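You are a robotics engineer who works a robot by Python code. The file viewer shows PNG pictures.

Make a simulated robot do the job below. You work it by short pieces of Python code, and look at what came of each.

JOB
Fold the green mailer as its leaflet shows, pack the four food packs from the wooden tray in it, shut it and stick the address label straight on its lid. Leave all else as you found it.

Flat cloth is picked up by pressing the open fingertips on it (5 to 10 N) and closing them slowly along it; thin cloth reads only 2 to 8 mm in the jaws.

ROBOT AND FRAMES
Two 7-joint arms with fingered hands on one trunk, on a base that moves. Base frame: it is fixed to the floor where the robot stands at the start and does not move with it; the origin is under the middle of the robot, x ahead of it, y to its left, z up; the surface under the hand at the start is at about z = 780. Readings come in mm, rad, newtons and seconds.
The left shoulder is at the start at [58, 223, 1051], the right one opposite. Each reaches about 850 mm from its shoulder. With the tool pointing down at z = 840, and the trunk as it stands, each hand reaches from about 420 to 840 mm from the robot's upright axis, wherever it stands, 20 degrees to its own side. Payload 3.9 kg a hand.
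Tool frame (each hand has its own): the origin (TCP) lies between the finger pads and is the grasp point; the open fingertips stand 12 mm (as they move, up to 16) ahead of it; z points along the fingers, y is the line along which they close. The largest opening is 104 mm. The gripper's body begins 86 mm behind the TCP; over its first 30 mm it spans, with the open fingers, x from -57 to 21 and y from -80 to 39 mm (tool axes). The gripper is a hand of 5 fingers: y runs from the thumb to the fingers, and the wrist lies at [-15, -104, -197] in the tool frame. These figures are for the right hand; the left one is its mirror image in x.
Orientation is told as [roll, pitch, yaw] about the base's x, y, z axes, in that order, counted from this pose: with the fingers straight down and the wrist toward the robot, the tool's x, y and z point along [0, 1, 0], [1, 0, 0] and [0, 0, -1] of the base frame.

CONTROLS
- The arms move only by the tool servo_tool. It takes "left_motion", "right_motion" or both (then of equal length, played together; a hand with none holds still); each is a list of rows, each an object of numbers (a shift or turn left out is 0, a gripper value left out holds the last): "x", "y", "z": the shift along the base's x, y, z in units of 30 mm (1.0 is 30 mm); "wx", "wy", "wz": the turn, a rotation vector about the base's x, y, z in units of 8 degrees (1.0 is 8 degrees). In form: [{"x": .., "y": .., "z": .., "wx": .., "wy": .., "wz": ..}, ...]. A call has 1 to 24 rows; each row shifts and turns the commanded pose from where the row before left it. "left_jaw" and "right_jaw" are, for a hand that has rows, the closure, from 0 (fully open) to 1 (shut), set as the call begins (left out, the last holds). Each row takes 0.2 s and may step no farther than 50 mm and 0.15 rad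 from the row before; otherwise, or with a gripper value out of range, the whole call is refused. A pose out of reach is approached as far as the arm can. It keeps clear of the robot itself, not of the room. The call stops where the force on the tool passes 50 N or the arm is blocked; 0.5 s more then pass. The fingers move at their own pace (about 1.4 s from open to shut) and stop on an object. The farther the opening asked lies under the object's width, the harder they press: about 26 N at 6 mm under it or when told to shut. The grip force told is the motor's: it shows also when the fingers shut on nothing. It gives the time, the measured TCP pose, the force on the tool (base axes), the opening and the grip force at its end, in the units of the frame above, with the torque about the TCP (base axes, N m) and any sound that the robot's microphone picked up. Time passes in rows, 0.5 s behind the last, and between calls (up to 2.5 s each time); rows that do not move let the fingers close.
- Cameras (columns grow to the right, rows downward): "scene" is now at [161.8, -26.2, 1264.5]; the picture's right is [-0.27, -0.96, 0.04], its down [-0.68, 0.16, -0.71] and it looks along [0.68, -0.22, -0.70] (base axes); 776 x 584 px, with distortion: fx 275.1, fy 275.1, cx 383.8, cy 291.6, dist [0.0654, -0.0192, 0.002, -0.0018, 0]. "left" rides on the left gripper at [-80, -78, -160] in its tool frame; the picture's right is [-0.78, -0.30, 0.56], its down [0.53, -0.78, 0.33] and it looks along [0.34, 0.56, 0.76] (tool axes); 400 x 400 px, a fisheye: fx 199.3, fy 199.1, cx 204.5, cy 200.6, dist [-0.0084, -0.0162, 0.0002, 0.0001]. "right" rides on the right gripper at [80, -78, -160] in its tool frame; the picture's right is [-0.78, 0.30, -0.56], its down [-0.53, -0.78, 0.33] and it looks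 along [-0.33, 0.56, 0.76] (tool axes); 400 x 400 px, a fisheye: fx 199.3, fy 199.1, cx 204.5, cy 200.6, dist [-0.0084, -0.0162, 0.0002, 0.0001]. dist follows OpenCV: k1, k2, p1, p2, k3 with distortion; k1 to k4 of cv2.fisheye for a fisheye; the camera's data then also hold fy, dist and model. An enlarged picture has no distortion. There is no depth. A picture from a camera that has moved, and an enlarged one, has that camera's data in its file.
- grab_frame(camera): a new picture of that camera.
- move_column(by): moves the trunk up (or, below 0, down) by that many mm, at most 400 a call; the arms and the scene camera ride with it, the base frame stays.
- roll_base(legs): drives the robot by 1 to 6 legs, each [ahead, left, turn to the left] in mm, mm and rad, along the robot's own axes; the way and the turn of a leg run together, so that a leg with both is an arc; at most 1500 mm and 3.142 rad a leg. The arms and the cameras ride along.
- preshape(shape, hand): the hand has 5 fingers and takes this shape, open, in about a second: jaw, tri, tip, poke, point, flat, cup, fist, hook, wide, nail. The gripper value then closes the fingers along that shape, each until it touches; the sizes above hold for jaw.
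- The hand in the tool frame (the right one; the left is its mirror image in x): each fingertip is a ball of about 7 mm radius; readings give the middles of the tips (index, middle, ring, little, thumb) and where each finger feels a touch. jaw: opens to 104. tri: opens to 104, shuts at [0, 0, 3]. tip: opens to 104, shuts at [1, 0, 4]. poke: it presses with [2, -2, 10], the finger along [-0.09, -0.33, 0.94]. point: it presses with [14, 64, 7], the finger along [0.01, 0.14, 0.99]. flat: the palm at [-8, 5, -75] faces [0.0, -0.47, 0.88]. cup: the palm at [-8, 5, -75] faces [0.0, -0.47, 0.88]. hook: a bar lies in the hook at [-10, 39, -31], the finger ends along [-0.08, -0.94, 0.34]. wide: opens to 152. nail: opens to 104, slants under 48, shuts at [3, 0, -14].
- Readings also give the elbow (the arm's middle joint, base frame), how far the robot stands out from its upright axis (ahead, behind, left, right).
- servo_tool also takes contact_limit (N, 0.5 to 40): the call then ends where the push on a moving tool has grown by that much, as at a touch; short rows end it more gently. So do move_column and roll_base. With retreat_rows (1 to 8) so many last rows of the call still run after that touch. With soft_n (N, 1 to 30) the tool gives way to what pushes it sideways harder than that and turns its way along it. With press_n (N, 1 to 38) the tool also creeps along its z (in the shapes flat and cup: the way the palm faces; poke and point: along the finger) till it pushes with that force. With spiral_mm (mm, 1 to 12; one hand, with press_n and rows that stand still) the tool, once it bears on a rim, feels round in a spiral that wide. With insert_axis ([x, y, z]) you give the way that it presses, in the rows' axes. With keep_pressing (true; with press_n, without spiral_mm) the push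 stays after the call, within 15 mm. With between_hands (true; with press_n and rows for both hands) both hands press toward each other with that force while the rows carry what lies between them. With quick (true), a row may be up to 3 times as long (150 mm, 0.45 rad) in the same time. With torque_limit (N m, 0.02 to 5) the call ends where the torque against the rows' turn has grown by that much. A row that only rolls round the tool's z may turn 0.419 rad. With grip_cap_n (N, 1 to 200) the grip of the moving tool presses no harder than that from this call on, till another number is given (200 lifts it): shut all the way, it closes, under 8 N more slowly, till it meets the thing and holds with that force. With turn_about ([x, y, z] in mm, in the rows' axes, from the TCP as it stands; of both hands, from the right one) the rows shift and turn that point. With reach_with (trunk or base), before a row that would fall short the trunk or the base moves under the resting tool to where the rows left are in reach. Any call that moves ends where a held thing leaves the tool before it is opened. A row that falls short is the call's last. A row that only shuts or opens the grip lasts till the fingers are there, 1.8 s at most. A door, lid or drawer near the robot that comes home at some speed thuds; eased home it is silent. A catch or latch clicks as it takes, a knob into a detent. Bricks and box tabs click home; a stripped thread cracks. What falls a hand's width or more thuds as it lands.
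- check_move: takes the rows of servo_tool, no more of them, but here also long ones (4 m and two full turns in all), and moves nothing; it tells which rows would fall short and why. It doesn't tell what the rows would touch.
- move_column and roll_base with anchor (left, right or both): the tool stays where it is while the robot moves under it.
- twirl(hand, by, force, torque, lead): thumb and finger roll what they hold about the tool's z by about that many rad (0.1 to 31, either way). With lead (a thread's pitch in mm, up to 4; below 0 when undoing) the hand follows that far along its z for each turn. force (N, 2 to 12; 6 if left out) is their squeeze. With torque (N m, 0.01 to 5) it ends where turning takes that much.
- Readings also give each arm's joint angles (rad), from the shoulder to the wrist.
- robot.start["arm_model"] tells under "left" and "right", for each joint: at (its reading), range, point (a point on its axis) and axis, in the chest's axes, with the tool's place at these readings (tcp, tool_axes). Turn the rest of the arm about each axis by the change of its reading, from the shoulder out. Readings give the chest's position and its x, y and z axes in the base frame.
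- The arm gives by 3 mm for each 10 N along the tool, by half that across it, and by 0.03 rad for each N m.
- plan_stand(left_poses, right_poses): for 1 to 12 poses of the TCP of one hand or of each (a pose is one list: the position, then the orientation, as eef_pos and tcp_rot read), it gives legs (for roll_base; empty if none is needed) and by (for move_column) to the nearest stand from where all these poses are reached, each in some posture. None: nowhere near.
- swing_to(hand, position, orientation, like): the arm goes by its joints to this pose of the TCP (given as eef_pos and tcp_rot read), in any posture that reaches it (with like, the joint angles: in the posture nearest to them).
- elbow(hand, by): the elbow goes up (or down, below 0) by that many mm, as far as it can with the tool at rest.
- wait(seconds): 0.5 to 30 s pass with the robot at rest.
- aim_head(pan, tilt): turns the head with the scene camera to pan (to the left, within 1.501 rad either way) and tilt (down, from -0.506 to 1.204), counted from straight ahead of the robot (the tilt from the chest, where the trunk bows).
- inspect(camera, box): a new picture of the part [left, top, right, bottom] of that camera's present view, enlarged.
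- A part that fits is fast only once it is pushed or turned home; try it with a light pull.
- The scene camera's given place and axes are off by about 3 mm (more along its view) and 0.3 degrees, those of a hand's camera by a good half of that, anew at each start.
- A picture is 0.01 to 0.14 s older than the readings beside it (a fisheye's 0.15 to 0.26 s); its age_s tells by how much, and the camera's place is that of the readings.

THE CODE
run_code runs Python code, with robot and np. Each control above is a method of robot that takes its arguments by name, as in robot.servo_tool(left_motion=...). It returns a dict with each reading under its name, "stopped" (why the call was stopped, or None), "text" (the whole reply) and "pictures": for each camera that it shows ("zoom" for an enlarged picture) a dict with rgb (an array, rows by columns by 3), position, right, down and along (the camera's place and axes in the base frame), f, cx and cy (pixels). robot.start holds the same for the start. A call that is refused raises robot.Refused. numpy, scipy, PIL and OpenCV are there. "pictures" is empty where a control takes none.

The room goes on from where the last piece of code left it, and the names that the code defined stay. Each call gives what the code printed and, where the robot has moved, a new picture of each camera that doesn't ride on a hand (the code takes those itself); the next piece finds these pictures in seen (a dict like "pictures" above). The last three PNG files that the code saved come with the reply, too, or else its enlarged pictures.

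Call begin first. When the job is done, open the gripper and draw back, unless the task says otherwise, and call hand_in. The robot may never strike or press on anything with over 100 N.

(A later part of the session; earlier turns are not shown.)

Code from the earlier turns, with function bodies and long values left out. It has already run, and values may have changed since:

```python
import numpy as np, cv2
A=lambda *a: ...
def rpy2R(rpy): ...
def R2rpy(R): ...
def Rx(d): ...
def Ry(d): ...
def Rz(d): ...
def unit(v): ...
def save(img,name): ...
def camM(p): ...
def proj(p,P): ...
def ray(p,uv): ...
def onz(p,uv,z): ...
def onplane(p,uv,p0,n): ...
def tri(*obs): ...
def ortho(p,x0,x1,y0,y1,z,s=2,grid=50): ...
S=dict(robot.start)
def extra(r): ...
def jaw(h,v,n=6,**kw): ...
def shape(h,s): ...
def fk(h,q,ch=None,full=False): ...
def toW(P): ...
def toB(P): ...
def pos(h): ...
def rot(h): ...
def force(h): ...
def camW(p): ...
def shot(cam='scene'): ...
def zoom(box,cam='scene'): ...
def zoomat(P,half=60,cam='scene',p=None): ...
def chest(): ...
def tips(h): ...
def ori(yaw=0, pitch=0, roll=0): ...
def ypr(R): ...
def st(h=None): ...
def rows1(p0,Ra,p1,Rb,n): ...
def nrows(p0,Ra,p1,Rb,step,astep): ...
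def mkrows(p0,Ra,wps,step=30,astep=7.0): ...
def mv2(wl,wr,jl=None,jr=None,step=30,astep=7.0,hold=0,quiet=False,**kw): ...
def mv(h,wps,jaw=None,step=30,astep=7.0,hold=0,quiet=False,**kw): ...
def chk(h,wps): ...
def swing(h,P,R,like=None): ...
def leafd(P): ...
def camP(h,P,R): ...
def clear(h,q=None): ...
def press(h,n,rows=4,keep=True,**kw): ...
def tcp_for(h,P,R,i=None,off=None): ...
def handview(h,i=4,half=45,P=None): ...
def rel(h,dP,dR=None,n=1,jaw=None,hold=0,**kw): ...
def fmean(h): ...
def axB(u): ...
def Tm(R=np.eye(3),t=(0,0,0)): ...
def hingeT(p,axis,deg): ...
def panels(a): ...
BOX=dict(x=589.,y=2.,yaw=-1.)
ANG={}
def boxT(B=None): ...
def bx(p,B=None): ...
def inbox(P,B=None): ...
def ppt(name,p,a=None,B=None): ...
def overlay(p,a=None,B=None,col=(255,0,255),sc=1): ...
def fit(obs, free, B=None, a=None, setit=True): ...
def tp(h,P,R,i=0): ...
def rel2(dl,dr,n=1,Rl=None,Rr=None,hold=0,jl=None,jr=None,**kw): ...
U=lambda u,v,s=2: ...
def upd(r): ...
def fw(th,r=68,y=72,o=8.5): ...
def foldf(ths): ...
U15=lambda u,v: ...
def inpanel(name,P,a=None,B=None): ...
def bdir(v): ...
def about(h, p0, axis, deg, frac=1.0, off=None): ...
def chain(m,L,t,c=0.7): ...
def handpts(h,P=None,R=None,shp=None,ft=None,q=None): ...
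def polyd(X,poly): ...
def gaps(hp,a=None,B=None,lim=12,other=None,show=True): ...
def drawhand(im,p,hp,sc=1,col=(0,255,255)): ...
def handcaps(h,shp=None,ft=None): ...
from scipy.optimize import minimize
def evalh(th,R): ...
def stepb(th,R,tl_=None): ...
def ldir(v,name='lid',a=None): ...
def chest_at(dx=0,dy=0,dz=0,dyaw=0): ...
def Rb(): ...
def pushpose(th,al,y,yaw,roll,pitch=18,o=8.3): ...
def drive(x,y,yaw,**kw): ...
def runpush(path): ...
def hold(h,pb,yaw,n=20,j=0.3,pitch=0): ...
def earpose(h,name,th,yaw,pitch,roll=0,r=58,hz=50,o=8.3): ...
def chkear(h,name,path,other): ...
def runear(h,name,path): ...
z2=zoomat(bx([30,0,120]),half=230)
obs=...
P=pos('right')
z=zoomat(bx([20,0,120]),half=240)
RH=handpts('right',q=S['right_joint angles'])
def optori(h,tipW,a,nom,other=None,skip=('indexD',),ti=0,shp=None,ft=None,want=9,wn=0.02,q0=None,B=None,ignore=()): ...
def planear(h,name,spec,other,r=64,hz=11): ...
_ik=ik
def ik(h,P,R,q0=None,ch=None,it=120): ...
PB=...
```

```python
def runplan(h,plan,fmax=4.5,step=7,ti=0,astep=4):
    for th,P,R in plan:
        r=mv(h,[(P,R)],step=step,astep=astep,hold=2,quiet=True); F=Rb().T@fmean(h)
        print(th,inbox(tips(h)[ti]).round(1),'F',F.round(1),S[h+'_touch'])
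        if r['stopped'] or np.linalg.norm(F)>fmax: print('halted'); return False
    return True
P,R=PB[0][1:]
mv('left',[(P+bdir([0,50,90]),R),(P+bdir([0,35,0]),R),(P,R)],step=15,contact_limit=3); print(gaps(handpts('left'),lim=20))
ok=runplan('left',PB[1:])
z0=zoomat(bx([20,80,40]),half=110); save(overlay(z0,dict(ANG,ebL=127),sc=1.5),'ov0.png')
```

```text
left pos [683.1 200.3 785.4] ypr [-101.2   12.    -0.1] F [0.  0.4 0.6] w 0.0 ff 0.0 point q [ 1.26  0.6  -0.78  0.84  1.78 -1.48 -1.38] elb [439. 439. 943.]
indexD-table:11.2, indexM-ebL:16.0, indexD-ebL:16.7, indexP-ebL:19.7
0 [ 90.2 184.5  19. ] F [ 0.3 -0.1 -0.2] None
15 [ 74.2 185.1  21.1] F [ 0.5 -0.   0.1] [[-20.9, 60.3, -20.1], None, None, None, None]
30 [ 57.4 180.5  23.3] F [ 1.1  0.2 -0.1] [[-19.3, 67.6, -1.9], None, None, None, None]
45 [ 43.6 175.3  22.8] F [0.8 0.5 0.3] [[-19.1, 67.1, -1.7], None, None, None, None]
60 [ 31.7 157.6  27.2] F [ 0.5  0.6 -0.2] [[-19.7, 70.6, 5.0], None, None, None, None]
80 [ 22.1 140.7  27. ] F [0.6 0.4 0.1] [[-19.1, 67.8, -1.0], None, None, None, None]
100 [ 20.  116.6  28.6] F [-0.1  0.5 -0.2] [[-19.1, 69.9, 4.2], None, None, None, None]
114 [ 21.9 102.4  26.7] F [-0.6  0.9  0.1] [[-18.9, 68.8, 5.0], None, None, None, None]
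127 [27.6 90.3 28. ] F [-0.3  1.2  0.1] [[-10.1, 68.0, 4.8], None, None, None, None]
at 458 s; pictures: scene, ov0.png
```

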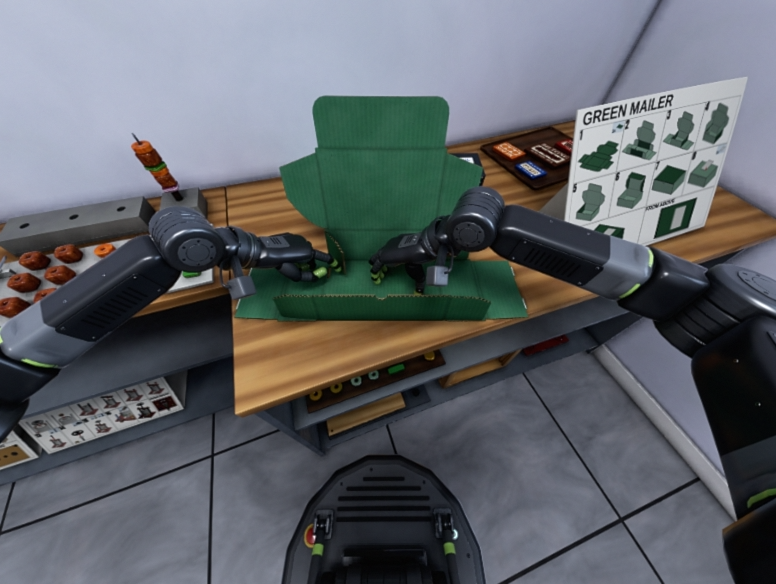

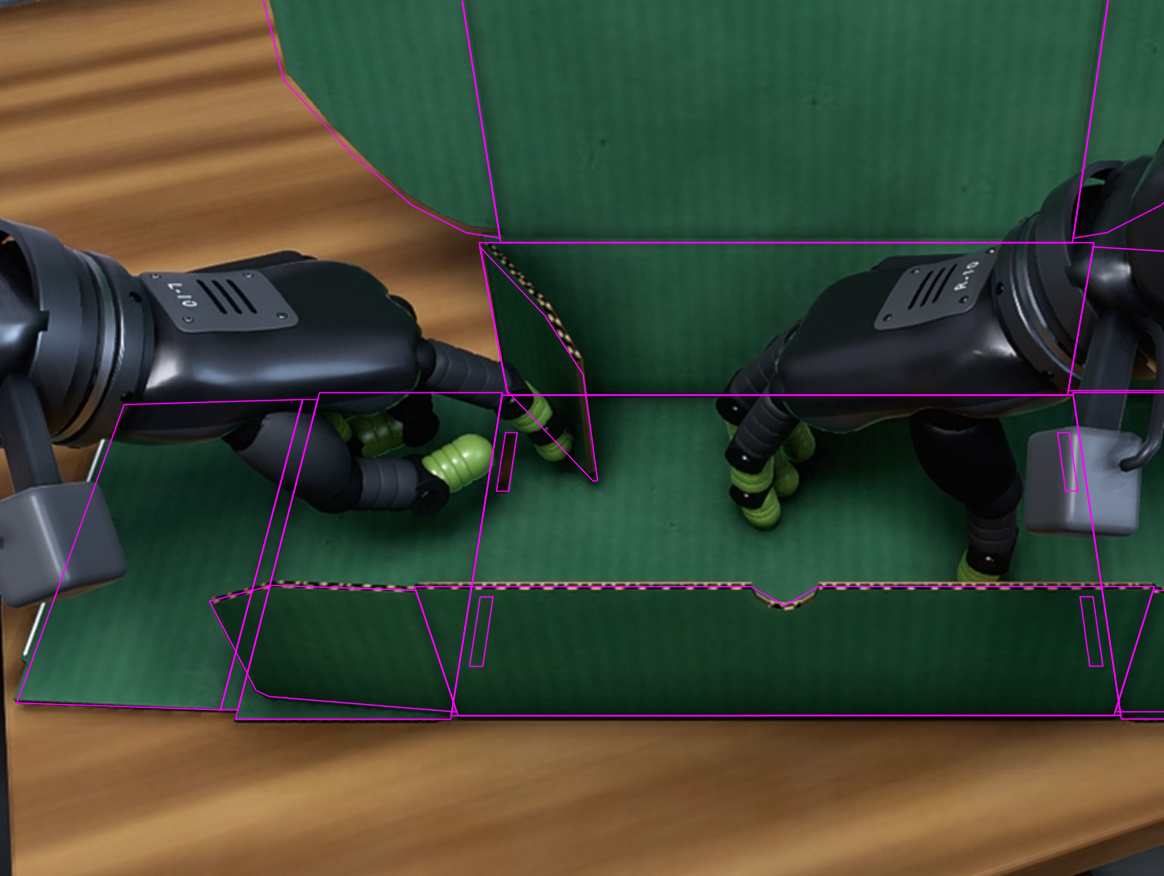

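```python
runplan('left',PB[::-1][1:5],step=10,astep=6)
mv('left',[(pos('left')+bdir([-15,45,30]),None),(bx([-30,270,130]),Rb()@ori(-55,8))],step=20)
z=zoomat(bx([20,80,40]),half=110); save(overlay(z,dict(ANG,ebL=90),sc=1.5),'ov.png')
ANG['ebL']=90
PF=planear('left','efL',[(3,(-30,5,0),22),(5,(-30,5,0),8.3),(15,(-32,5,0),8.3),(27,(-35,5,0),8.3),(42,(-42,5,0),8.3),(60,(-52,5,0),8.3),(80,(-62,5,0),8.3),(100,(-68,5,0),8.3),(114,(-72,5,0),8.3),(126,(-75,5,0),8.3)],RH,hz=11.5,r=64)
```

```text
114 [ 21.1 104.   26.6] F [-0.   0.5  0.3] [[-18.4, 67.8, 5.0], None, None, None, None]
100 [ 20.5 115.   27.9] F [-0.1  0.2  0.2] None
80 [ 22.9 142.2  27.7] F [-0.  -0.1  0.1] None
60 [ 31.2 159.3  27.7] F [0.1 0.1 0. ] None
left pos [554.5 264.8 911.6] ypr [-74.5   7.7  -0.1] F [-0.4 -0.4  0.1] w 95.9 ff 0.0 point q [ 1.12  1.24 -0.7   1.91  1.77 -1.17 -0.39] elb [347. 611. 998.]
3 [-30.   5.   0.] indexD-table:6.8 [ 0.73  1.49 -0.9   2.48  0.82 -0.81  0.69] 7.8
5 [-30.   5.   0.] indexD-efL:0.1, indexD-sL:3.4, indexD-table:6.1, indexM-efL:7.2 [ 0.75  1.44 -0.89  2.45  0.86 -0.84  0.64] 0.0
15 [-32.   5.   0.] indexD-efL:0.1, indexD-sL:2.9, indexD-table:5.6, indexM-efL:7.9 [ 0.77  1.41 -0.89  2.4   0.93 -0.83  0.54] 0.0
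27 [-35.   5.   0.] indexD-efL:0.1, indexD-sL:2.4, indexD-table:5.1, indexM-efL:8.5 [ 0.81  1.37 -0.89  2.33  1.02 -0.83  0.41] 0.0
42 [-42.   5.   0.] indexD-efL:0.1, indexD-sL:1.8, indexD-table:4.5, indexM-efL:8.8 [ 0.86  1.3  -0.9   2.22  1.2  -0.83  0.15] 0.1
60 [-52.   5.   0.] indexD-efL:0.1, indexD-sL:1.2, indexD-table:3.9, indexM-efL:8.9 [ 0.94  1.2  -0.91  2.07  1.41 -0.89 -0.18] 0.0
80 [-62.   5.   0.] indexD-efL:0.1, indexD-sL:0.7, indexD-table:3.4, indexM-efL:8.7 [ 1.    1.08 -0.92  1.92  1.55 -0.98 -0.44] 0.1
100 [-68.   5.   0.] indexD-efL:0.1, indexD-floor:0.6, indexD-sL:2.2, indexD-table:3.3, indexM-efL:8.0 [ 1.05  0.99 -0.94  1.85  1.59 -1.05 -0.53] 0.0
114 [-72.   5.   0.] indexD-efL:0.1, indexD-floor:0.7, indexD-table:3.4, indexM-efL:7.2 [ 1.07  0.94 -0.95  1.82  1.61 -1.09 -0.59] 0.0
126 [-75.   5.   0.] indexD-efL:0.1, indexD-floor:0.9, indexD-table:3.6, indexM-efL:6.3 [ 1.08  0.91 -0.96  1.81  1.62 -1.11 -0.62] 0.2
at 464 s; pictures: scene, ov.png
```

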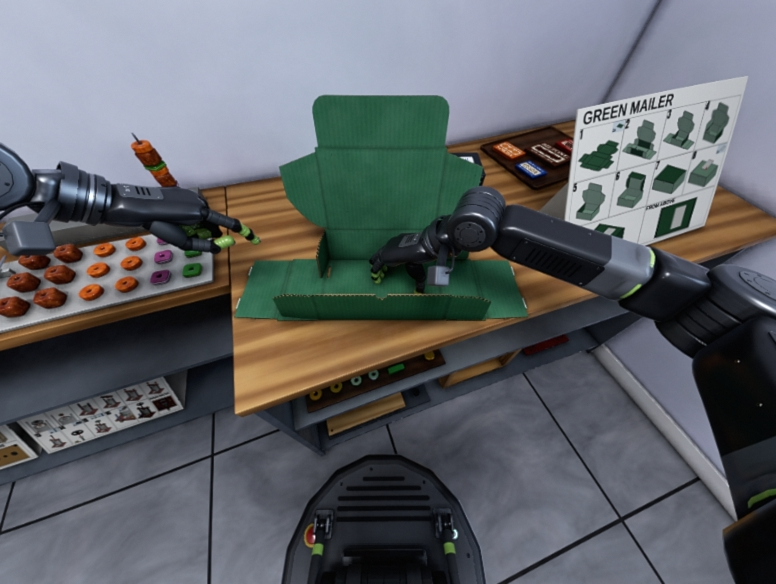

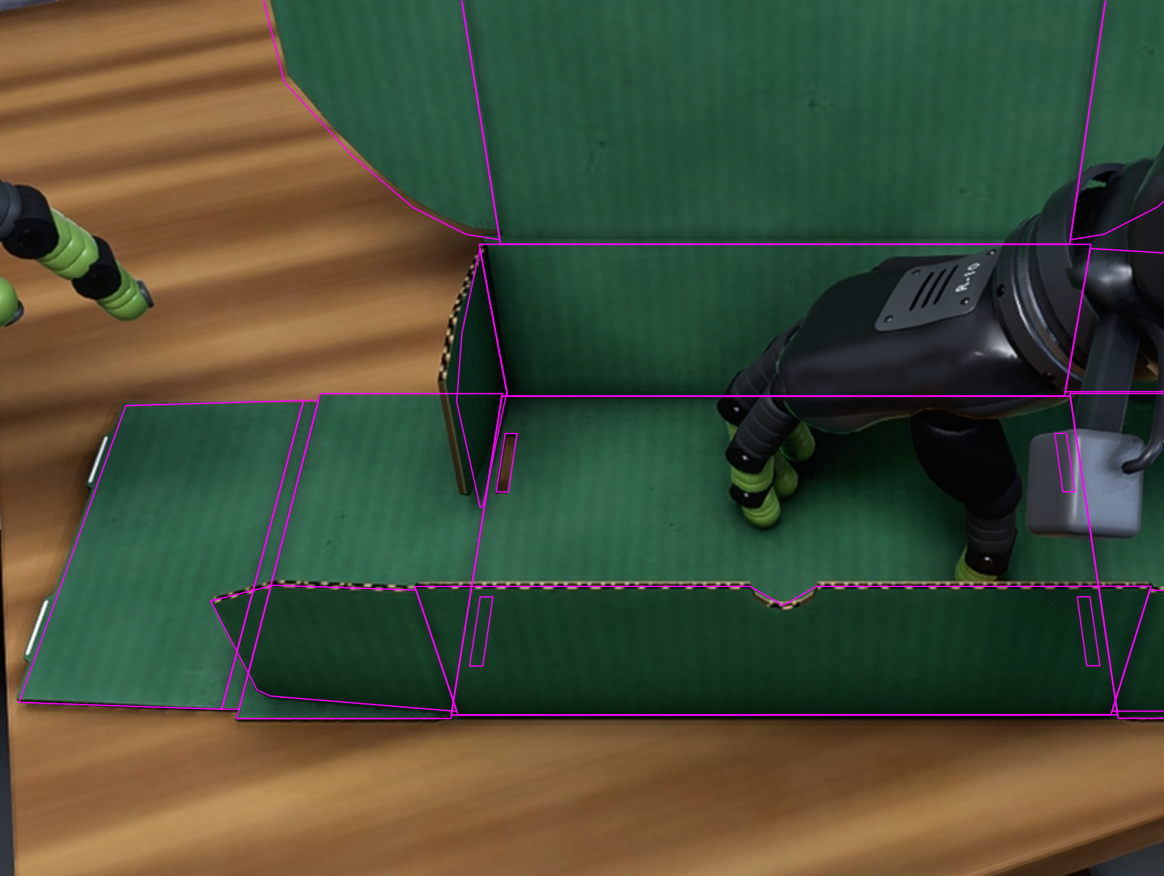

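```python
ANG['ebL']=84
PF=planear('left','efL',[(3,(-42,3,0),22),(5,(-42,3,0),8.3),(15,(-42,3,0),8.3),(27,(-44,3,0),8.3),(42,(-48,3,0),8.3),(60,(-55,3,0),8.3),(80,(-62,3,0),8.3),(100,(-68,3,0),8.3),(114,(-72,3,0),8.3),(126,(-75,3,0),8.3)],RH,hz=15,r=63)
P,R=PF[0][1:]
mv('left',[(P+bdir([0,10,100]),R)],step=15); mv('left',[(P,R)],step=8,contact_limit=3); print(gaps(handpts('left'),lim=20))
ok=runplan('left',PF[1:],fmax=3.5)
z0=zoomat(bx([-20,80,40]),half=110); save(overlay(z0,dict(ANG,efL=126),sc=1.5),'ov0.png')
```

```text
3 [-42.   3.   0.]  [ 0.77  1.49 -0.86  2.38  1.2  -0.77  0.22] 0.1
5 [-42.   3.   0.] indexD-efL:0.1, indexM-efL:5.5, indexD-sL:6.9 [ 0.79  1.43 -0.85  2.33  1.22 -0.81  0.18] 0.0
15 [-42.   3.   0.] indexD-efL:0.1, indexD-sL:6.4, indexM-efL:6.6 [ 0.81  1.39 -0.84  2.3   1.23 -0.84  0.16] 0.0
27 [-44.   3.   0.] indexD-efL:0.1, indexD-sL:5.9, indexM-efL:7.4, indexD-table:8.6 [ 0.84  1.34 -0.84  2.24  1.28 -0.87  0.08] 0.0
42 [-48.   3.   0.] indexD-efL:0.1, indexD-sL:5.3, indexM-efL:8.0, indexD-table:8.0 [ 0.88  1.26 -0.85  2.15  1.35 -0.92 -0.05] 0.0
60 [-55.   3.   0.] indexD-efL:0.1, indexD-sL:4.7, indexD-table:7.4, indexM-efL:8.3 [ 0.94  1.16 -0.85  2.03  1.45 -0.99 -0.25] 0.0
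80 [-62.   3.   0.] indexD-efL:0.1, indexD-sL:4.3, indexD-table:7.0, indexM-efL:8.2 [ 0.99  1.05 -0.87  1.93  1.52 -1.07 -0.4 ] 0.0
100 [-68.   3.   0.] indexD-efL:0.1, indexD-floor:4.1, indexD-sL:5.2, indexD-table:6.8, indexM-efL:7.6 [ 1.04  0.96 -0.89  1.86  1.55 -1.12 -0.5 ] 0.0
114 [-72.   3.   0.] indexD-efL:0.1, indexD-floor:4.3, indexM-efL:6.9, indexD-table:7.0 [ 1.06  0.91 -0.9   1.83  1.56 -1.16 -0.55] 0.0
126 [-75.   3.   0.] indexD-efL:0.1, indexD-floor:4.5, indexM-efL:6.0, indexD-table:7.2 [ 1.08  0.88 -0.91  1.82  1.57 -1.18 -0.58] 0.2
left pos [448.6 280.3 893.9] ypr [-61.6   3.2   0.2] F [-0.3 -0.2 -0.2] w 95.9 ff 0.0 point q [ 1.    1.55 -0.7   2.4   1.58 -0.98  0.13] elb [ 277.  657. 1055.]
left pos [444.8 273.  792.6] ypr [-61.9   2.9  -0.2] F [ 1.4  0.8 -0.2] w 95.9 ff 0.1 point q [ 0.78  1.5  -0.87  2.38  1.21 -0.76  0.21] elb [ 284.  657. 1029.]
indexD-table:8.6, indexD-sL:13.6, indexD-efL:16.7
5 [-82.  183.7  15. ] F [ 0.  -0.1  0.1] None
15 [-73.5 185.7  16.2] F [-1.1  0.4 -0.3] [[-11.0, 68.6, 4.8], None, None, None, None]
27 [-58.6 181.2  13.3] F [-1. -0. -0.] [[-9.9, 68.9, 5.4], None, None, None, None]
42 [-43.1 174.8  12.9] F [-0.6  1.  -0.8] [[-10.4, 68.6, 4.6], None, None, None, None]
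60 [-28.7 159.9  14.1] F [-0.1  0.3  0.1] [[-14.3, 69.7, 0.6], None, None, None, None]
80 [-19.3 142.8  14.1] F [-0.1  0.7  0.1] [[-18.9, 68.4, -3.1], None, None, None, None]
100 [-15.8 118.6  10.9] F [-0.2  0.8  0.2] [[-17.7, 69.3, -3.4], None, None, None, None]
114 [-19.1 104.9  12.9] F [ 0.1  0.6 -0.2] [[-18.9, 68.9, -3.3], None, None, None, None]
126 [-24.7  91.8  13. ] F [0.5 0.9 0.5] [[-17.9, 68.8, -3.3], None, None, None, None]
at 484 s; pictures: scene, ov0.png
```

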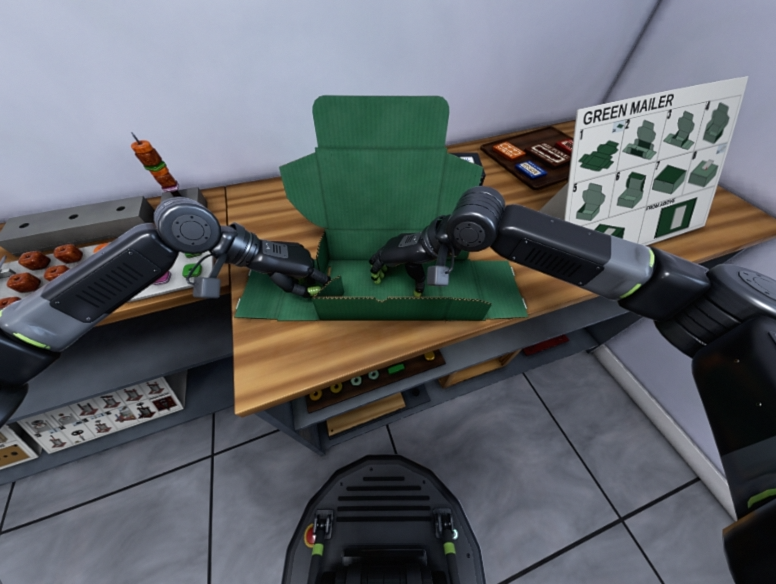

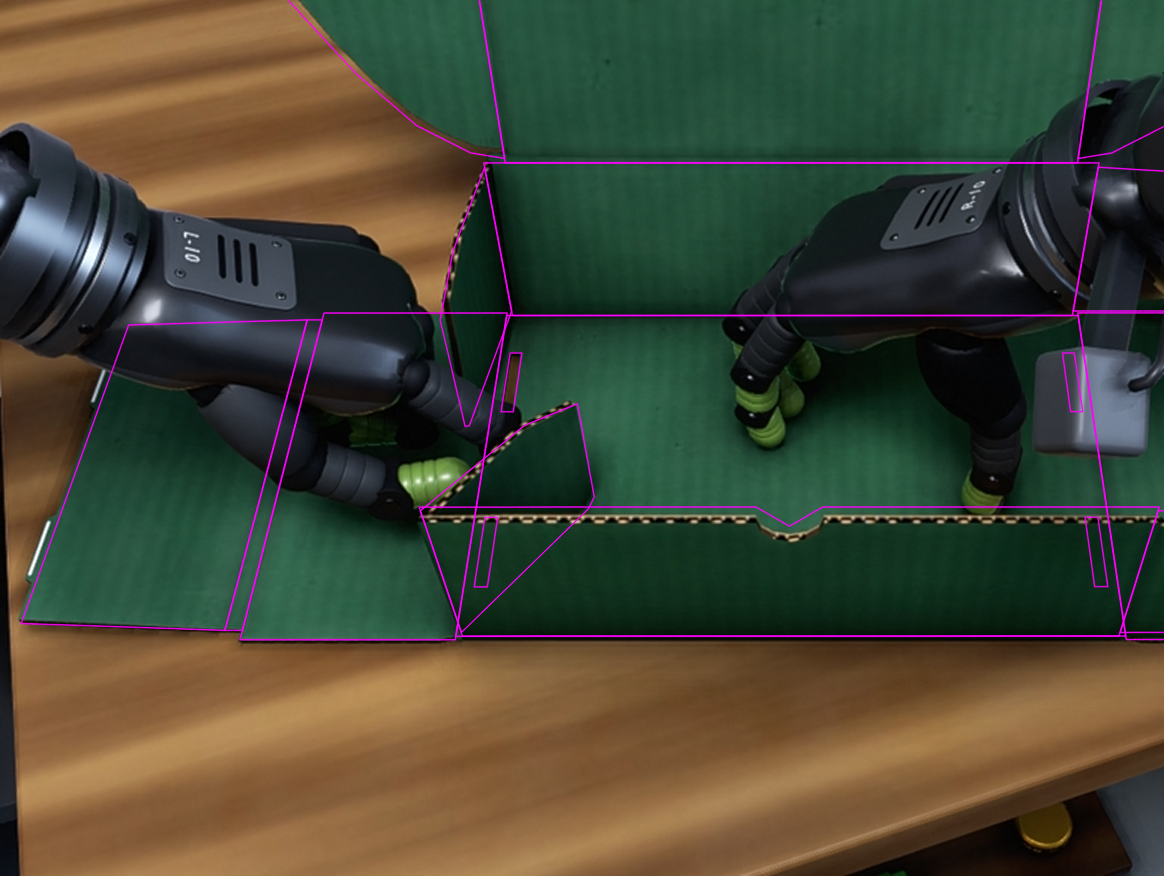

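```python
runplan('left',PF[::-1][1:5],step=10,astep=6)
mv('left',[(pos('left')+bdir([0,45,40]),None),(bx([-60,280,170]),Rb()@ori(-50,8))],step=20)
ANG['efL']=86
rel('right',A(0,0,8),n=2); P=pos('right'); mv('right',[(P+A(0,0,115),None)],step=15,quiet=True)
z=zoomat(bx([0,60,40]),half=140); save(overlay(z,sc=1.5),'ov0.png')
mv2([(A(470,380,1000),ori(-55,10))],[(bx([-70,-70,140]),Rb()@ori(15))],quiet=True,jr=0.6)
drive(-70,130,-19.7)
R=Rb()@ori(0,-2)
mv('right',[(bx([-77,-68,125]),R),(bx([-78,-68,52]),R)],step=15,jaw=0.6)
jaw('right',1.0,n=6,grip_cap_n=14); print(S['right_touch'])
rel('right',bdir([-66,34,1]),Rz(-13),n=16,hold=2); st('right')
jaw('right',0.55,n=5); rel('right',A(0,0,75),n=5)
mv('right',[(A(300,-180,1000),ori(20))])
z=zoomat(A(450,30,870),half=230); save(cv2.resize(z['rgb'],None,fx=2,fy=2,interpolation=cv2.INTER_CUBIC),'ov.png')
```

```text
114 [-16.8 103.5  12.6] F [-0.1  0.2 -0.1] [[-19.3, 69.1, -3.7], None, None, None, None]
100 [-17.1 119.8  13.6] F [-0.2  0.1 -0. ] None
80 [-17.1 141.8  11.4] F [0.1 0.3 0.1] None
60 [-29.7 159.7  13.2] F [-0.1  0.3 -0.1] None
left pos [531.9 286.8 950.4] ypr [-69.7   7.8   0. ] F [-0.1 -0.8  0. ] w 0.0 ff 0.0 point q [ 1.19  1.37 -0.68  2.02  1.82 -1.18 -0.26] elb [ 321.  634. 1024.]
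base None [-67.  129.9   0. ] -19.8
right pos [394.3 -34.4 834.8] ypr [-19.3  -2.   -0.1] F [ 0.6  0.4 -0.3] w 41.0 ff 0.0 jaw q [ 1.59  0.34 -1.47  1.92  0.85 -1.64  1.51] elb [ 177. -292. 1011.]
[[8.0, 2.0, 4.5], [-10.8, 0.4, 4.2], [-27.4, -1.9, 0.7], None, [-0.3, -2.4, 2.8]]
right pos [344.7  18.1 836.4] ypr [-32.4  -1.9   0. ] F [ 0.2 -0.5 -0.3] w 0.1 ff 14.3 jaw q [ 1.78  0.16 -1.64  2.    1.03 -1.78  2.02] elb [ 211. -241. 1061.]
right pos [ 299.4 -179.7 1001.5] ypr [20.1 -0.1  0. ] F [ 0.5 -0.5 -0.1] w 45.7 ff 0.0 jaw q [ 1.97  1.03 -1.35  2.09  1.64 -1.28  0.43] elb [ -11. -417. 1104.]
at 516 s; pictures: scene, ov0.png, ov.png
```

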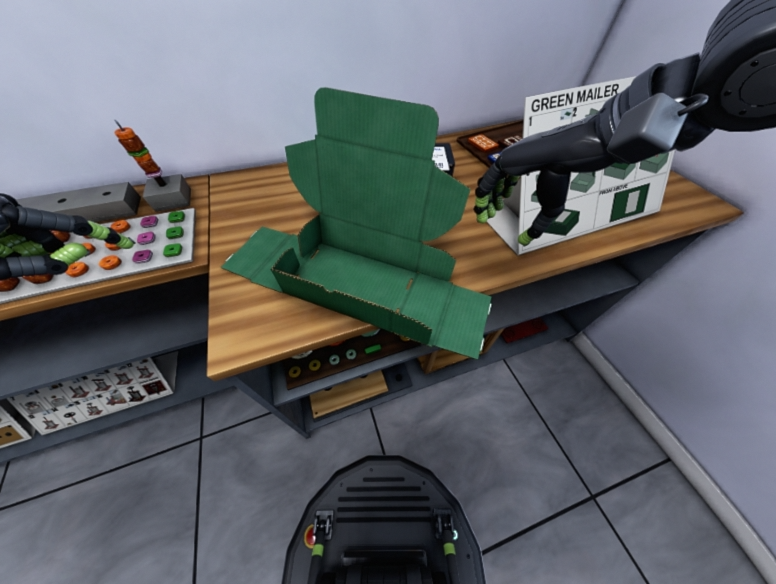

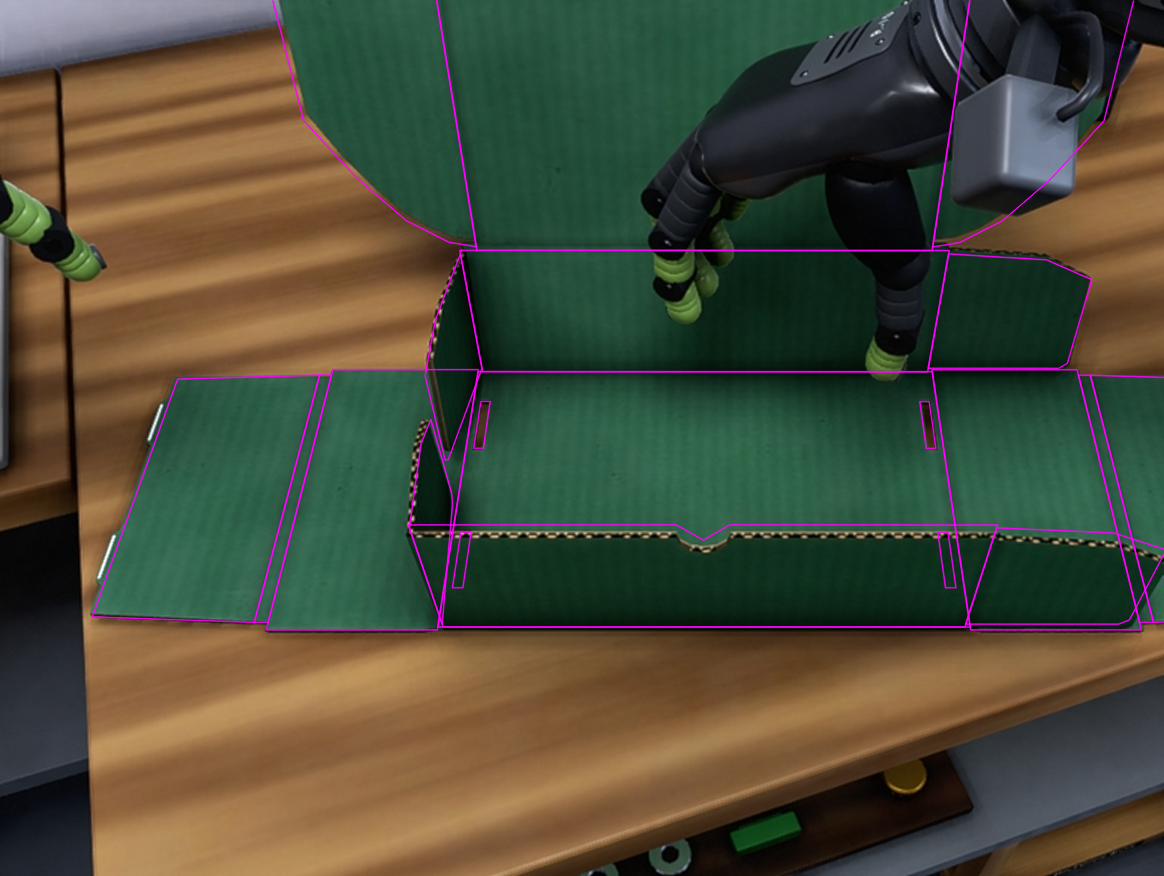

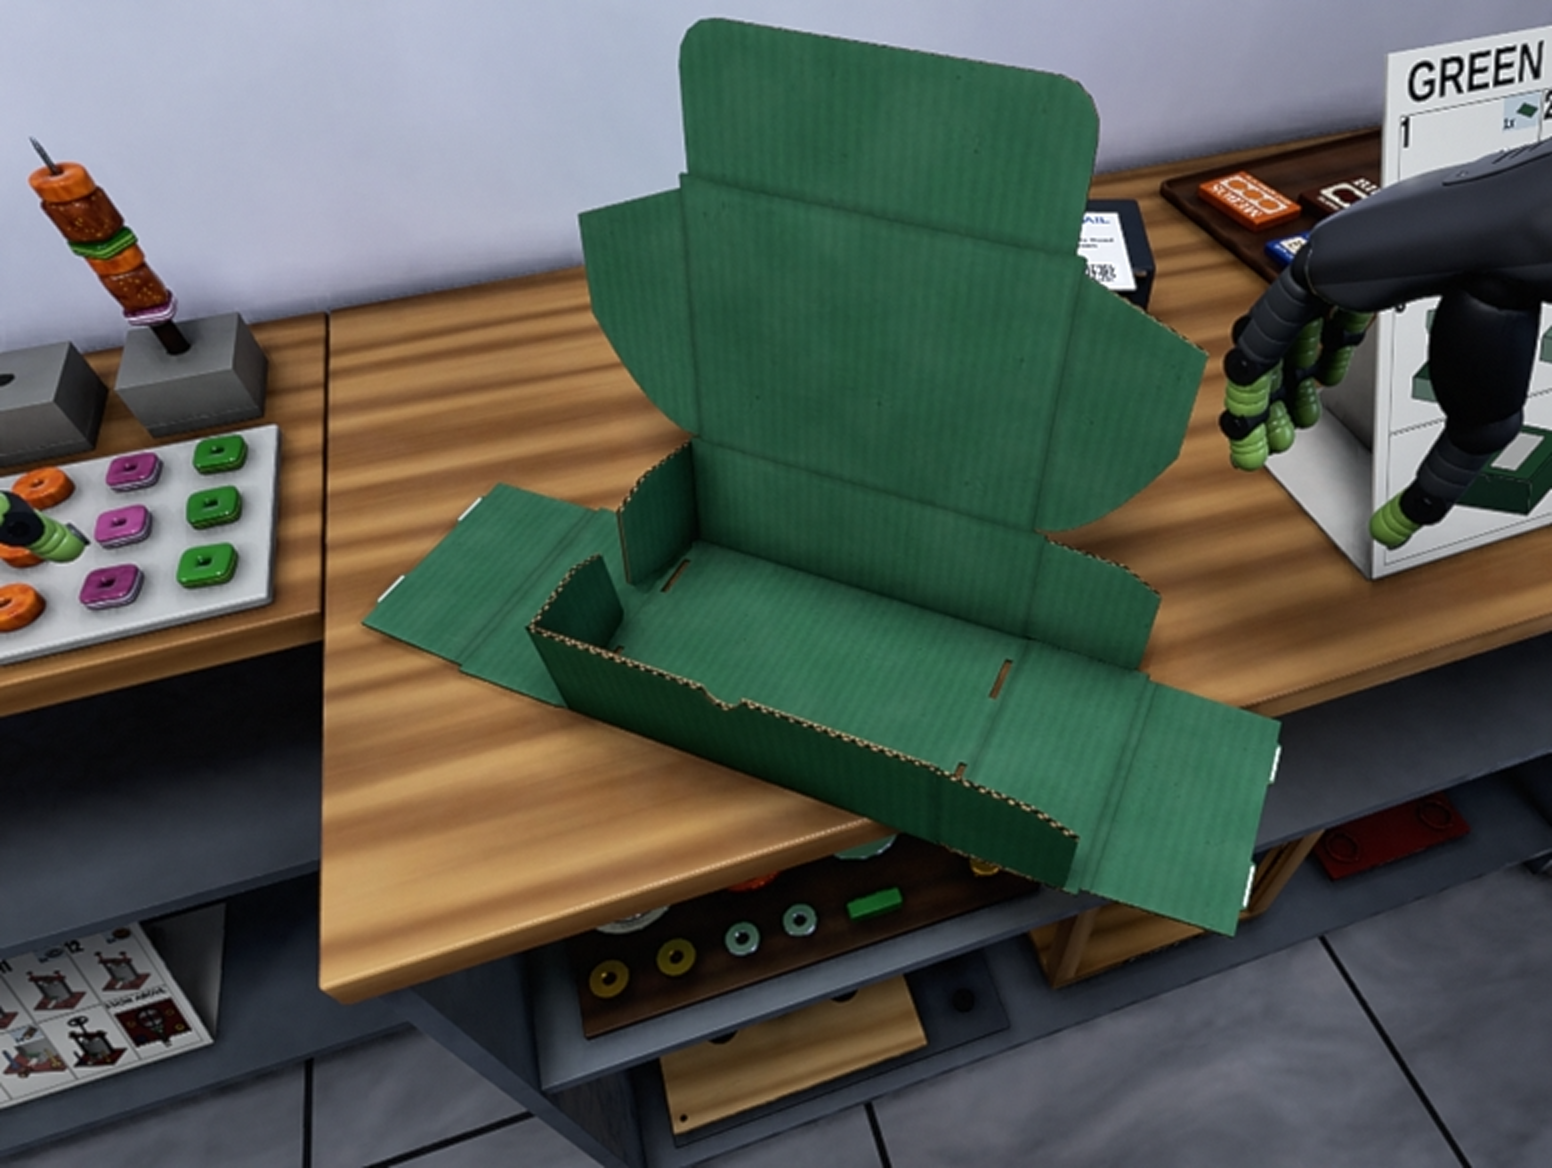

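```python
obs=[(z,'iL',(-74.5,286.5),U(363,623)),(z,'iL',(74.5,286.5),U(499,484)),(z,'iR',(-74.5,-286.5),U(1234,935)),(z,'iR',(74.5,-286.5),U(1280,721)),(z,'sR',(81.5,-203.5),U(1148,675)),(z,'f',(-158.5,121.5),U(530,627)),(z,'efR',(-141,-196.5),U(1077,836)),(z,'efL',(-141,196.5),U(601,556)),(z,'ebL',(141,196.5),U(619,512)),(z,'ebR',(141,-196.5),U(1160,596)),(z,'lid',(313,113),U(681,174)),(z,'lid',(313,-113),U(1088,260)),(z,'b',(158.5,-121.5),U(1046,535))]
fit(obs,['x','y','yaw','f','b','lid','efL','ebL'],B=dict(BOX,yaw=-40,x=450,y=30))
shape('left','jaw'); shape('right','point'); upd(robot.wait(seconds=1.0)); print(S['right_fingertips'])
for nm,h,P,R in [('hold','left',bx([-5,35,13]),Rb()@ori(-60))]:
    for dx,dy,dyaw in [(0,0,0),(0,60,-10),(20,100,-15)]:
        ch=chest_at(dx,dy,0,dyaw); q,e1,e2,pts=ik(h,P,R,ch=ch); print(dx,dy,dyaw,q.round(2),round(e1,1),pts[3].round(),pts[5].round())
        for tipb,Rr in [((-90,-185,15),ori(42,3)),((100,-185,20),ori(82,12)),((0,-275,-12),ori(85,28))]:
            Rr=Rb()@Rr; q,e1,e2,pts=ik('right',tcp_for('right',bx(tipb),Rr,0 if tipb[2]>0 else None,None if tipb[2]>0 else [0,-34,-11]),Rr,ch=ch); print('    ',q.round(2),round(e1,1),pts[3].round(),pts[5].round())
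```

```text
{'x': np.float64(449.1), 'y': np.float64(15.0), 'yaw': np.float64(-41.9), 'f': np.float64(88.8), 'b': np.float64(78.7), 'lid': np.float64(-1.6), 'efL': np.float64(86.1), 'ebL': np.float64(85.9)} res [-0.5  0.8  0.8 -0.1 -0.8  1.1 -0.2  0.5  0.6 -0.9 -2.  -0.5  1.6 -0.6  0.3 -1.1 -0.1  0.2  1.1 -0.8  0.7  0.7 -1.2 -0.2 -0.1  0.3]
[[13.8, 62.0, -0.1], [-8.9, -6.7, -57.4], [-25.1, -9.5, -63.0], [-36.4, -10.2, -66.8], [18.1, 31.4, -27.0]]
0 0 0 [ 1.2   0.6  -0.95  1.54  1.52 -1.32 -0.69] 0.0 [351. 396. 923.] [505. 144. 992.]
     [ 1.08  0.86 -1.34  2.48  0.44 -1.64  1.27] 74.5 [   5. -384.  921.] [ 131. -111.  957.]
     [ 1.41  1.07 -1.46  1.73  1.86 -0.67 -0.63] 0.0 [ -27. -419. 1005.] [ 263. -343.  960.]
     [ 1.12  1.25 -1.41  2.05  2.16 -0.29 -1.05] 0.0 [ -97. -422.  990.] [ 167. -303.  901.]
0 60 -10 [ 1.16  0.7  -0.91  1.6   1.47 -1.27 -0.57] 0.0 [386. 414. 924.] [505. 144. 992.]
     [ 1.05  0.88 -1.19  2.48  0.61 -1.41  0.98] 15.4 [ -94. -331.  922.] [ 92. -98. 980.]
     [ 1.4   0.8  -1.36  1.39  1.99 -0.87 -0.9 ] 0.0 [ -39. -341.  984.] [ 263. -343.  960.]
     [ 1.13  1.03 -1.27  1.77  2.24 -0.59 -1.18] 0.2 [-128. -346.  956.] [ 166. -303.  901.]
20 100 -15 [ 1.13  0.73 -0.9   1.68  1.42 -1.24 -0.44] 0.2 [422. 427. 922.] [505. 144. 992.]
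     [ 1.51  1.   -1.65  2.47  0.69 -1.09  1.05] 0.0 [-124. -312. 1012.] [ 82. -92. 985.]
     [ 1.41  0.7  -1.33  1.23  2.05 -0.98 -1.04] 0.1 [ -35. -292.  979.] [ 263. -343.  960.]
     [ 1.14  0.96 -1.23  1.64  2.3  -0.74 -1.28] 0.0 [-133. -297.  948.] [ 167. -303.  901.]
at 520 s; pictures: scene
```

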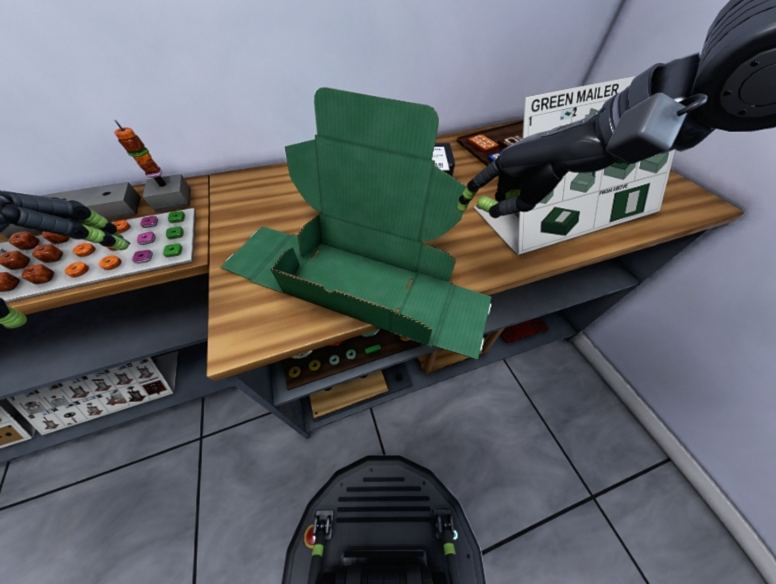

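```python
mv('left',[(A(380,330,1000),ori(-60,5))],quiet=True)
drive(-70,210,-32); st()
z=zoomat(bx([0,0,90]),half=220); save(overlay(z,sc=1.5),'ov.png')
mv('left',[(bx([-50,60,150]),Rb()@ori(-50))],jaw=0.3,quiet=True)
hold('left',(-5,30),-62,n=24)
LH=handpts('left',q=S['left_joint angles'])
PB=planear('right','ebR',[(0,(82,12,0),22),(0,(82,12,0),8.3),(15,(82,12,0),8.3),(30,(82,12,0),8.3),(45,(82,12,0),8.3),(60,(80,10,0),8.3),(80,(75,8,0),8.3),(100,(65,8,0),8.3),(114,(58,8,0),8.3),(129,(52,8,0),8.3)],LH,hz=20,r=64)
```

```text
base None [-68.4 205.7   0. ] -32.4
left pos [ 412.3  307.4 1000. ] ypr [-72.4   5.    0.1] F [-0.   0.2 -0.1] w 95.6 ff 0.1 jaw q [ 1.19  1.85 -0.64  2.18  2.12 -1.1  -0.28] elb [ 214.  666. 1110.]
right pos [ 222.4 -172.5 1000.8] ypr [ 7.5 -0.3  0.2] F [-0.2  1.1  0.1] w 96.0 ff 0.2 point q [ 1.97  1.03 -1.35  2.09  1.64 -1.28  0.43] elb [-130. -338. 1106.]
hold gaps indexD-floor:0.9, thumbD-floor:0.9, middleD-floor:0.9, indexD-table:3.6, thumbD-table:3.6, middleD-table:3.6, ringD-floor:5.2, ringD-table:7.9
STOPPED stopped in row 8 (left hand): the force on the tool changed by as much as was asked; the commanded pose now lies on the row's line, as far along as the tool got
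left pos [465.6  40.1 794.1] ypr [-103.8    0.4    0.3] F [-1.2  0.5 22.6] w 71.2 ff 0.1 jaw q [ 1.12  0.68 -0.85  1.58  1.44 -1.3  -0.58] elb [391. 413. 915.]
[[-9.8, 47.6, 10.9], [9.5, 41.6, 11.1], None, None, [-3.8, -50.5, 11.1]]
0 [82. 12.  0.]  [ 1.4   0.7  -1.33  1.23  2.02 -0.94 -1.01] 0.1
0 [90. 12.  9.] indexD-ebR:0.1, indexM-ebR:1.2, indexP-ebR:8.9 [ 1.42  0.56 -1.3   0.94  2.16 -1.24 -1.16] 0.0
15 [85. 15.  3.] indexD-ebR:0.1, indexM-ebR:1.7 [ 1.36  0.74 -1.3   1.29  2.08 -0.98 -1.03] 0.0
30 [82. 12.  0.] indexD-ebR:0.1, indexM-ebR:3.0 [ 1.4   0.81 -1.36  1.48  1.95 -0.86 -0.85] 0.1
45 [82. 12.  0.] indexD-ebR:0.1, indexM-ebR:5.4 [ 1.41  0.82 -1.37  1.55  1.92 -0.83 -0.78] 0.0
60 [80. 10.  0.] indexD-ebR:0.1, indexM-ebR:6.9 [ 1.45  0.82 -1.43  1.63  1.81 -0.8  -0.61] 0.0
80 [75.  8.  0.] indexD-ebR:0.1, indexM-ebR:8.2 [ 1.51  0.81 -1.5   1.74  1.63 -0.75 -0.31] 0.0
100 [65.  8.  0.] indexD-ebR:0.1 [ 1.55  0.78 -1.57  1.86  1.28 -0.71  0.19] 0.0
114 [58.  8.  0.] indexD-ebR:0.1 [ 1.54  0.73 -1.57  1.91  1.06 -0.78  0.5 ] 0.0
129 [52.  8.  0.] indexD-ebR:0.1 [ 1.52  0.66 -1.55  1.91  0.91 -0.86  0.7 ] 0.0
at 538 s; pictures: scene, ov.png
```

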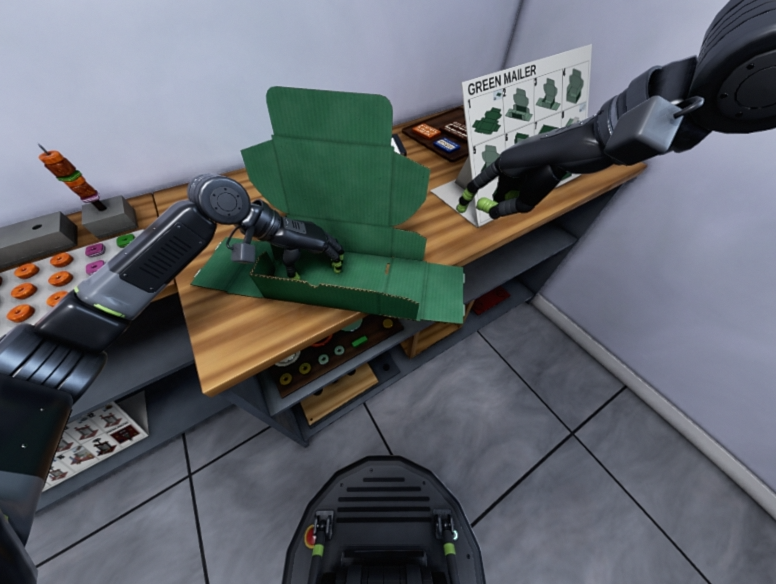

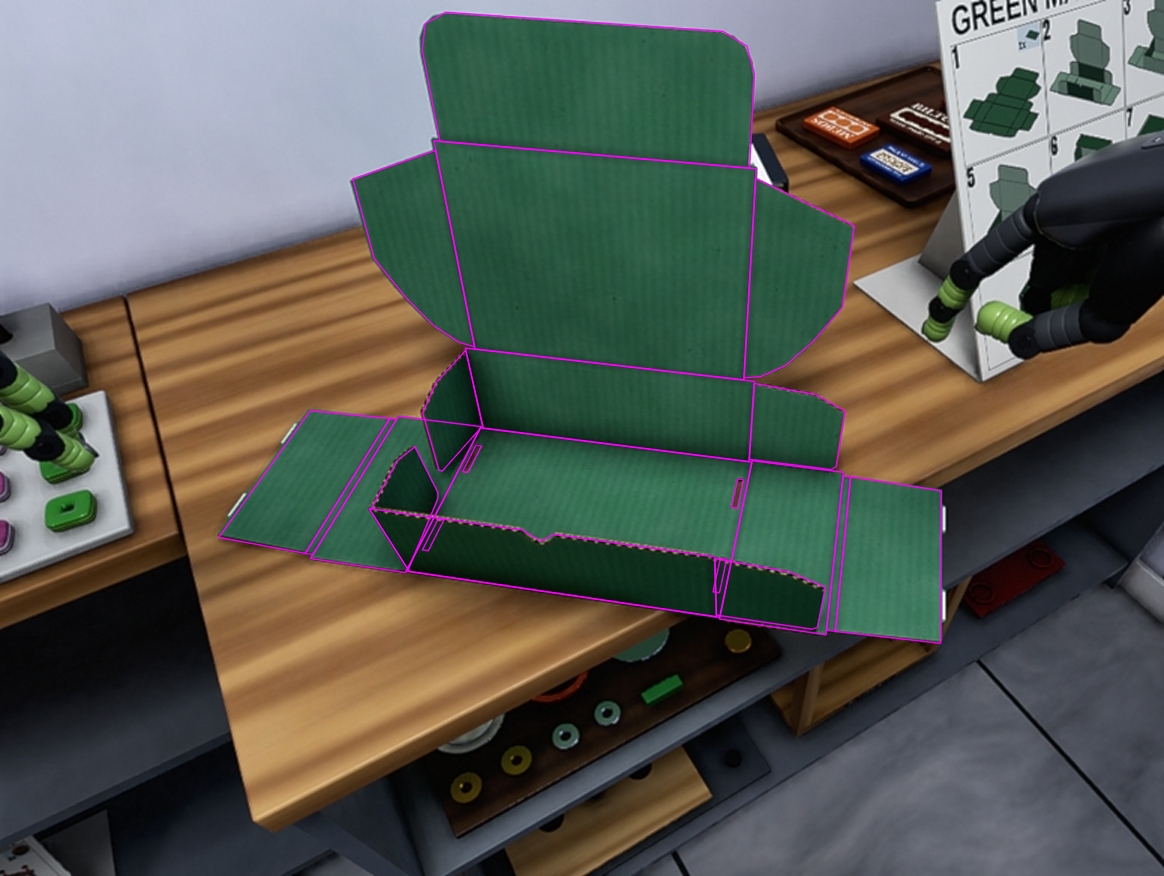

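```python
P,R=PB[0][1:]
mv('right',[(P+bdir([-10,-50,100]),R)],step=20); mv('right',[(P+bdir([0,-35,0]),R),(P,R)],step=10,contact_limit=3); print(gaps(handpts('right'),lim=20),clear('right'))
ok=runplan('right',PB[1:],fmax=3.5)
if ok:
    runplan('right',PB[::-1][1:5],step=10,astep=6)
    mv('right',[(pos('right')+bdir([-15,-45,30]),None),(bx([-40,-280,130]),Rb()@ori(62,8))],step=20)
    ANG['ebR']=86
    PF=planear('right','efR',[(0,(55,3,0),22),(3,(55,3,0),8.3),(15,(55,3,0),8.3),(27,(55,3,0),8.3),(42,(56,3,0),8.3),(60,(58,3,0),8.3),(80,(62,3,0),8.3),(100,(68,3,0),8.3),(114,(72,3,0),8.3),(126,(75,3,0),8.3)],LH,hz=15,r=63)
z=zoomat(bx([0,-60,40]),half=130); save(overlay(z,sc=1.5),'ov.png')
```

```text
right pos [ 326.3 -272.3  882.8] ypr [39.8 12.   0. ] F [-0.3 -0.3  0.2] w 96.0 ff 0.1 point q [ 1.54  0.84 -1.26  1.35  2.04 -1.11 -0.89] elb [ -72. -333. 1016.]
right pos [ 366.9 -244.   785.3] ypr [40.3 12.   0.1] F [ 0.1 -0.5  0. ] w 96.0 ff 0.0 point q [ 1.4   0.7  -1.32  1.23  2.01 -0.95 -1.  ] elb [ -32. -312.  976.]
indexD-table:11.3, indexM-ebR:11.4, indexD-ebR:12.4, indexP-ebR:13.5, thumbD-ebR:17.3 {'upper': (417, 138), 'fore': (144, 121), 'wrist': (110, 67), 'cam': (218, 116)}
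0 [  92.2 -183.9   16.6] F [-0.2  0.  -0.2] None
15 [  75.1 -186.8   22.5] F [ 0.9 -0.2  0.1] [[20.7, 62.0, -19.9], None, None, None, None]
30 [  60.  -179.9   24.4] F [ 1.1 -1.  -0.5] [[21.1, 62.9, -16.3], None, None, None, None]
45 [  44.3 -171.7   25.1] F [ 0.7 -0.6  0.1] [[19.3, 69.2, -2.1], None, None, None, None]
60 [  33.3 -162.4   29. ] F [ 0.9 -0.4 -0.5] [[19.5, 68.4, 0.4], None, None, None, None]
80 [  22.9 -140.1   32.9] F [ 0.4 -0.4  0. ] [[18.6, 69.2, 4.7], None, None, None, None]
100 [  21.  -118.6   31.8] F [-0.1 -0.7  0. ] [[18.7, 68.1, 4.7], None, None, None, None]
114 [  22.  -103.4   30.1] F [-0.1 -0.7 -0.4] [[11.3, 68.7, 5.3], None, None, None, None]
129 [ 31.5 -87.7  31.6] F [-0.3 -1.   0.7] [[10.5, 68.8, 5.2], None, None, None, None]
114 [  24.  -102.5   31.5] F [-0.4 -0.6  0.1] [[10.0, 70.3, 4.2], None, None, None, None]
100 [  21.4 -118.4   31.3] F [-0.1  0.   0. ] None
80 [  24.  -141.1   32.2] F [-0.6  0.1 -0.1] None
60 [  34.4 -159.2   30.3] F [ 0.3 -0.2 -0.1] None
right pos [ 232.5 -166.8  911.8] ypr [20.5  8.   0. ] F [0.7 0.2 0. ] w 0.0 ff 0.1 point q [ 1.71  1.13 -1.44  2.15  1.54 -0.9   0.12] elb [-161. -338. 1062.]
0 [55.  3.  0.]  [ 1.47  1.01 -1.62  2.41  0.81 -0.95  0.79] 0.1
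3 [55.  3.  0.] indexD-efR:0.1, indexM-efR:2.5, indexP-efR:7.2, indexD-sR:7.2 [ 1.49  1.01 -1.62  2.35  0.86 -0.92  0.74] 0.0
15 [55.  3.  0.] indexD-efR:0.1, indexM-efR:4.0, indexD-sR:7.0 [ 1.5   1.   -1.61  2.31  0.9  -0.9   0.7 ] 0.0
27 [55.  3.  0.] indexD-efR:0.1, indexM-efR:5.3, indexD-sR:7.2 [ 1.51  0.98 -1.61  2.26  0.93 -0.89  0.67] 0.0
42 [56.  3.  0.] indexD-efR:0.1, indexM-efR:6.6, indexD-sR:7.5 [ 1.52  0.95 -1.61  2.2   0.98 -0.86  0.61] 0.0
60 [58.  3.  0.] indexD-efR:0.1, indexM-efR:7.5, indexD-sR:7.8 [ 1.54  0.9  -1.61  2.12  1.04 -0.84  0.53] 0.0
80 [62.  3.  0.] indexD-efR:0.1, indexM-efR:7.7, indexD-sR:8.0 [ 1.56  0.83 -1.62  2.02  1.14 -0.8   0.4 ] 0.0
100 [68.  3.  0.] indexD-efR:0.1, indexM-efR:7.5, indexD-floor:8.1, indexD-sR:8.9 [ 1.58  0.76 -1.63  1.92  1.27 -0.77  0.22] 0.0
114 [72.  3.  0.] indexD-efR:0.1, indexM-efR:7.0, indexD-floor:8.0 [ 1.58  0.71 -1.63  1.87  1.35 -0.76  0.11] 0.0
126 [75.  3.  0.] indexD-efR:0.1, indexM-efR:6.3, indexD-floor:7.9 [ 1.58  0.68 -1.63  1.84  1.4  -0.76  0.04] 0.0
at 566 s; pictures: scene, ov.png
```

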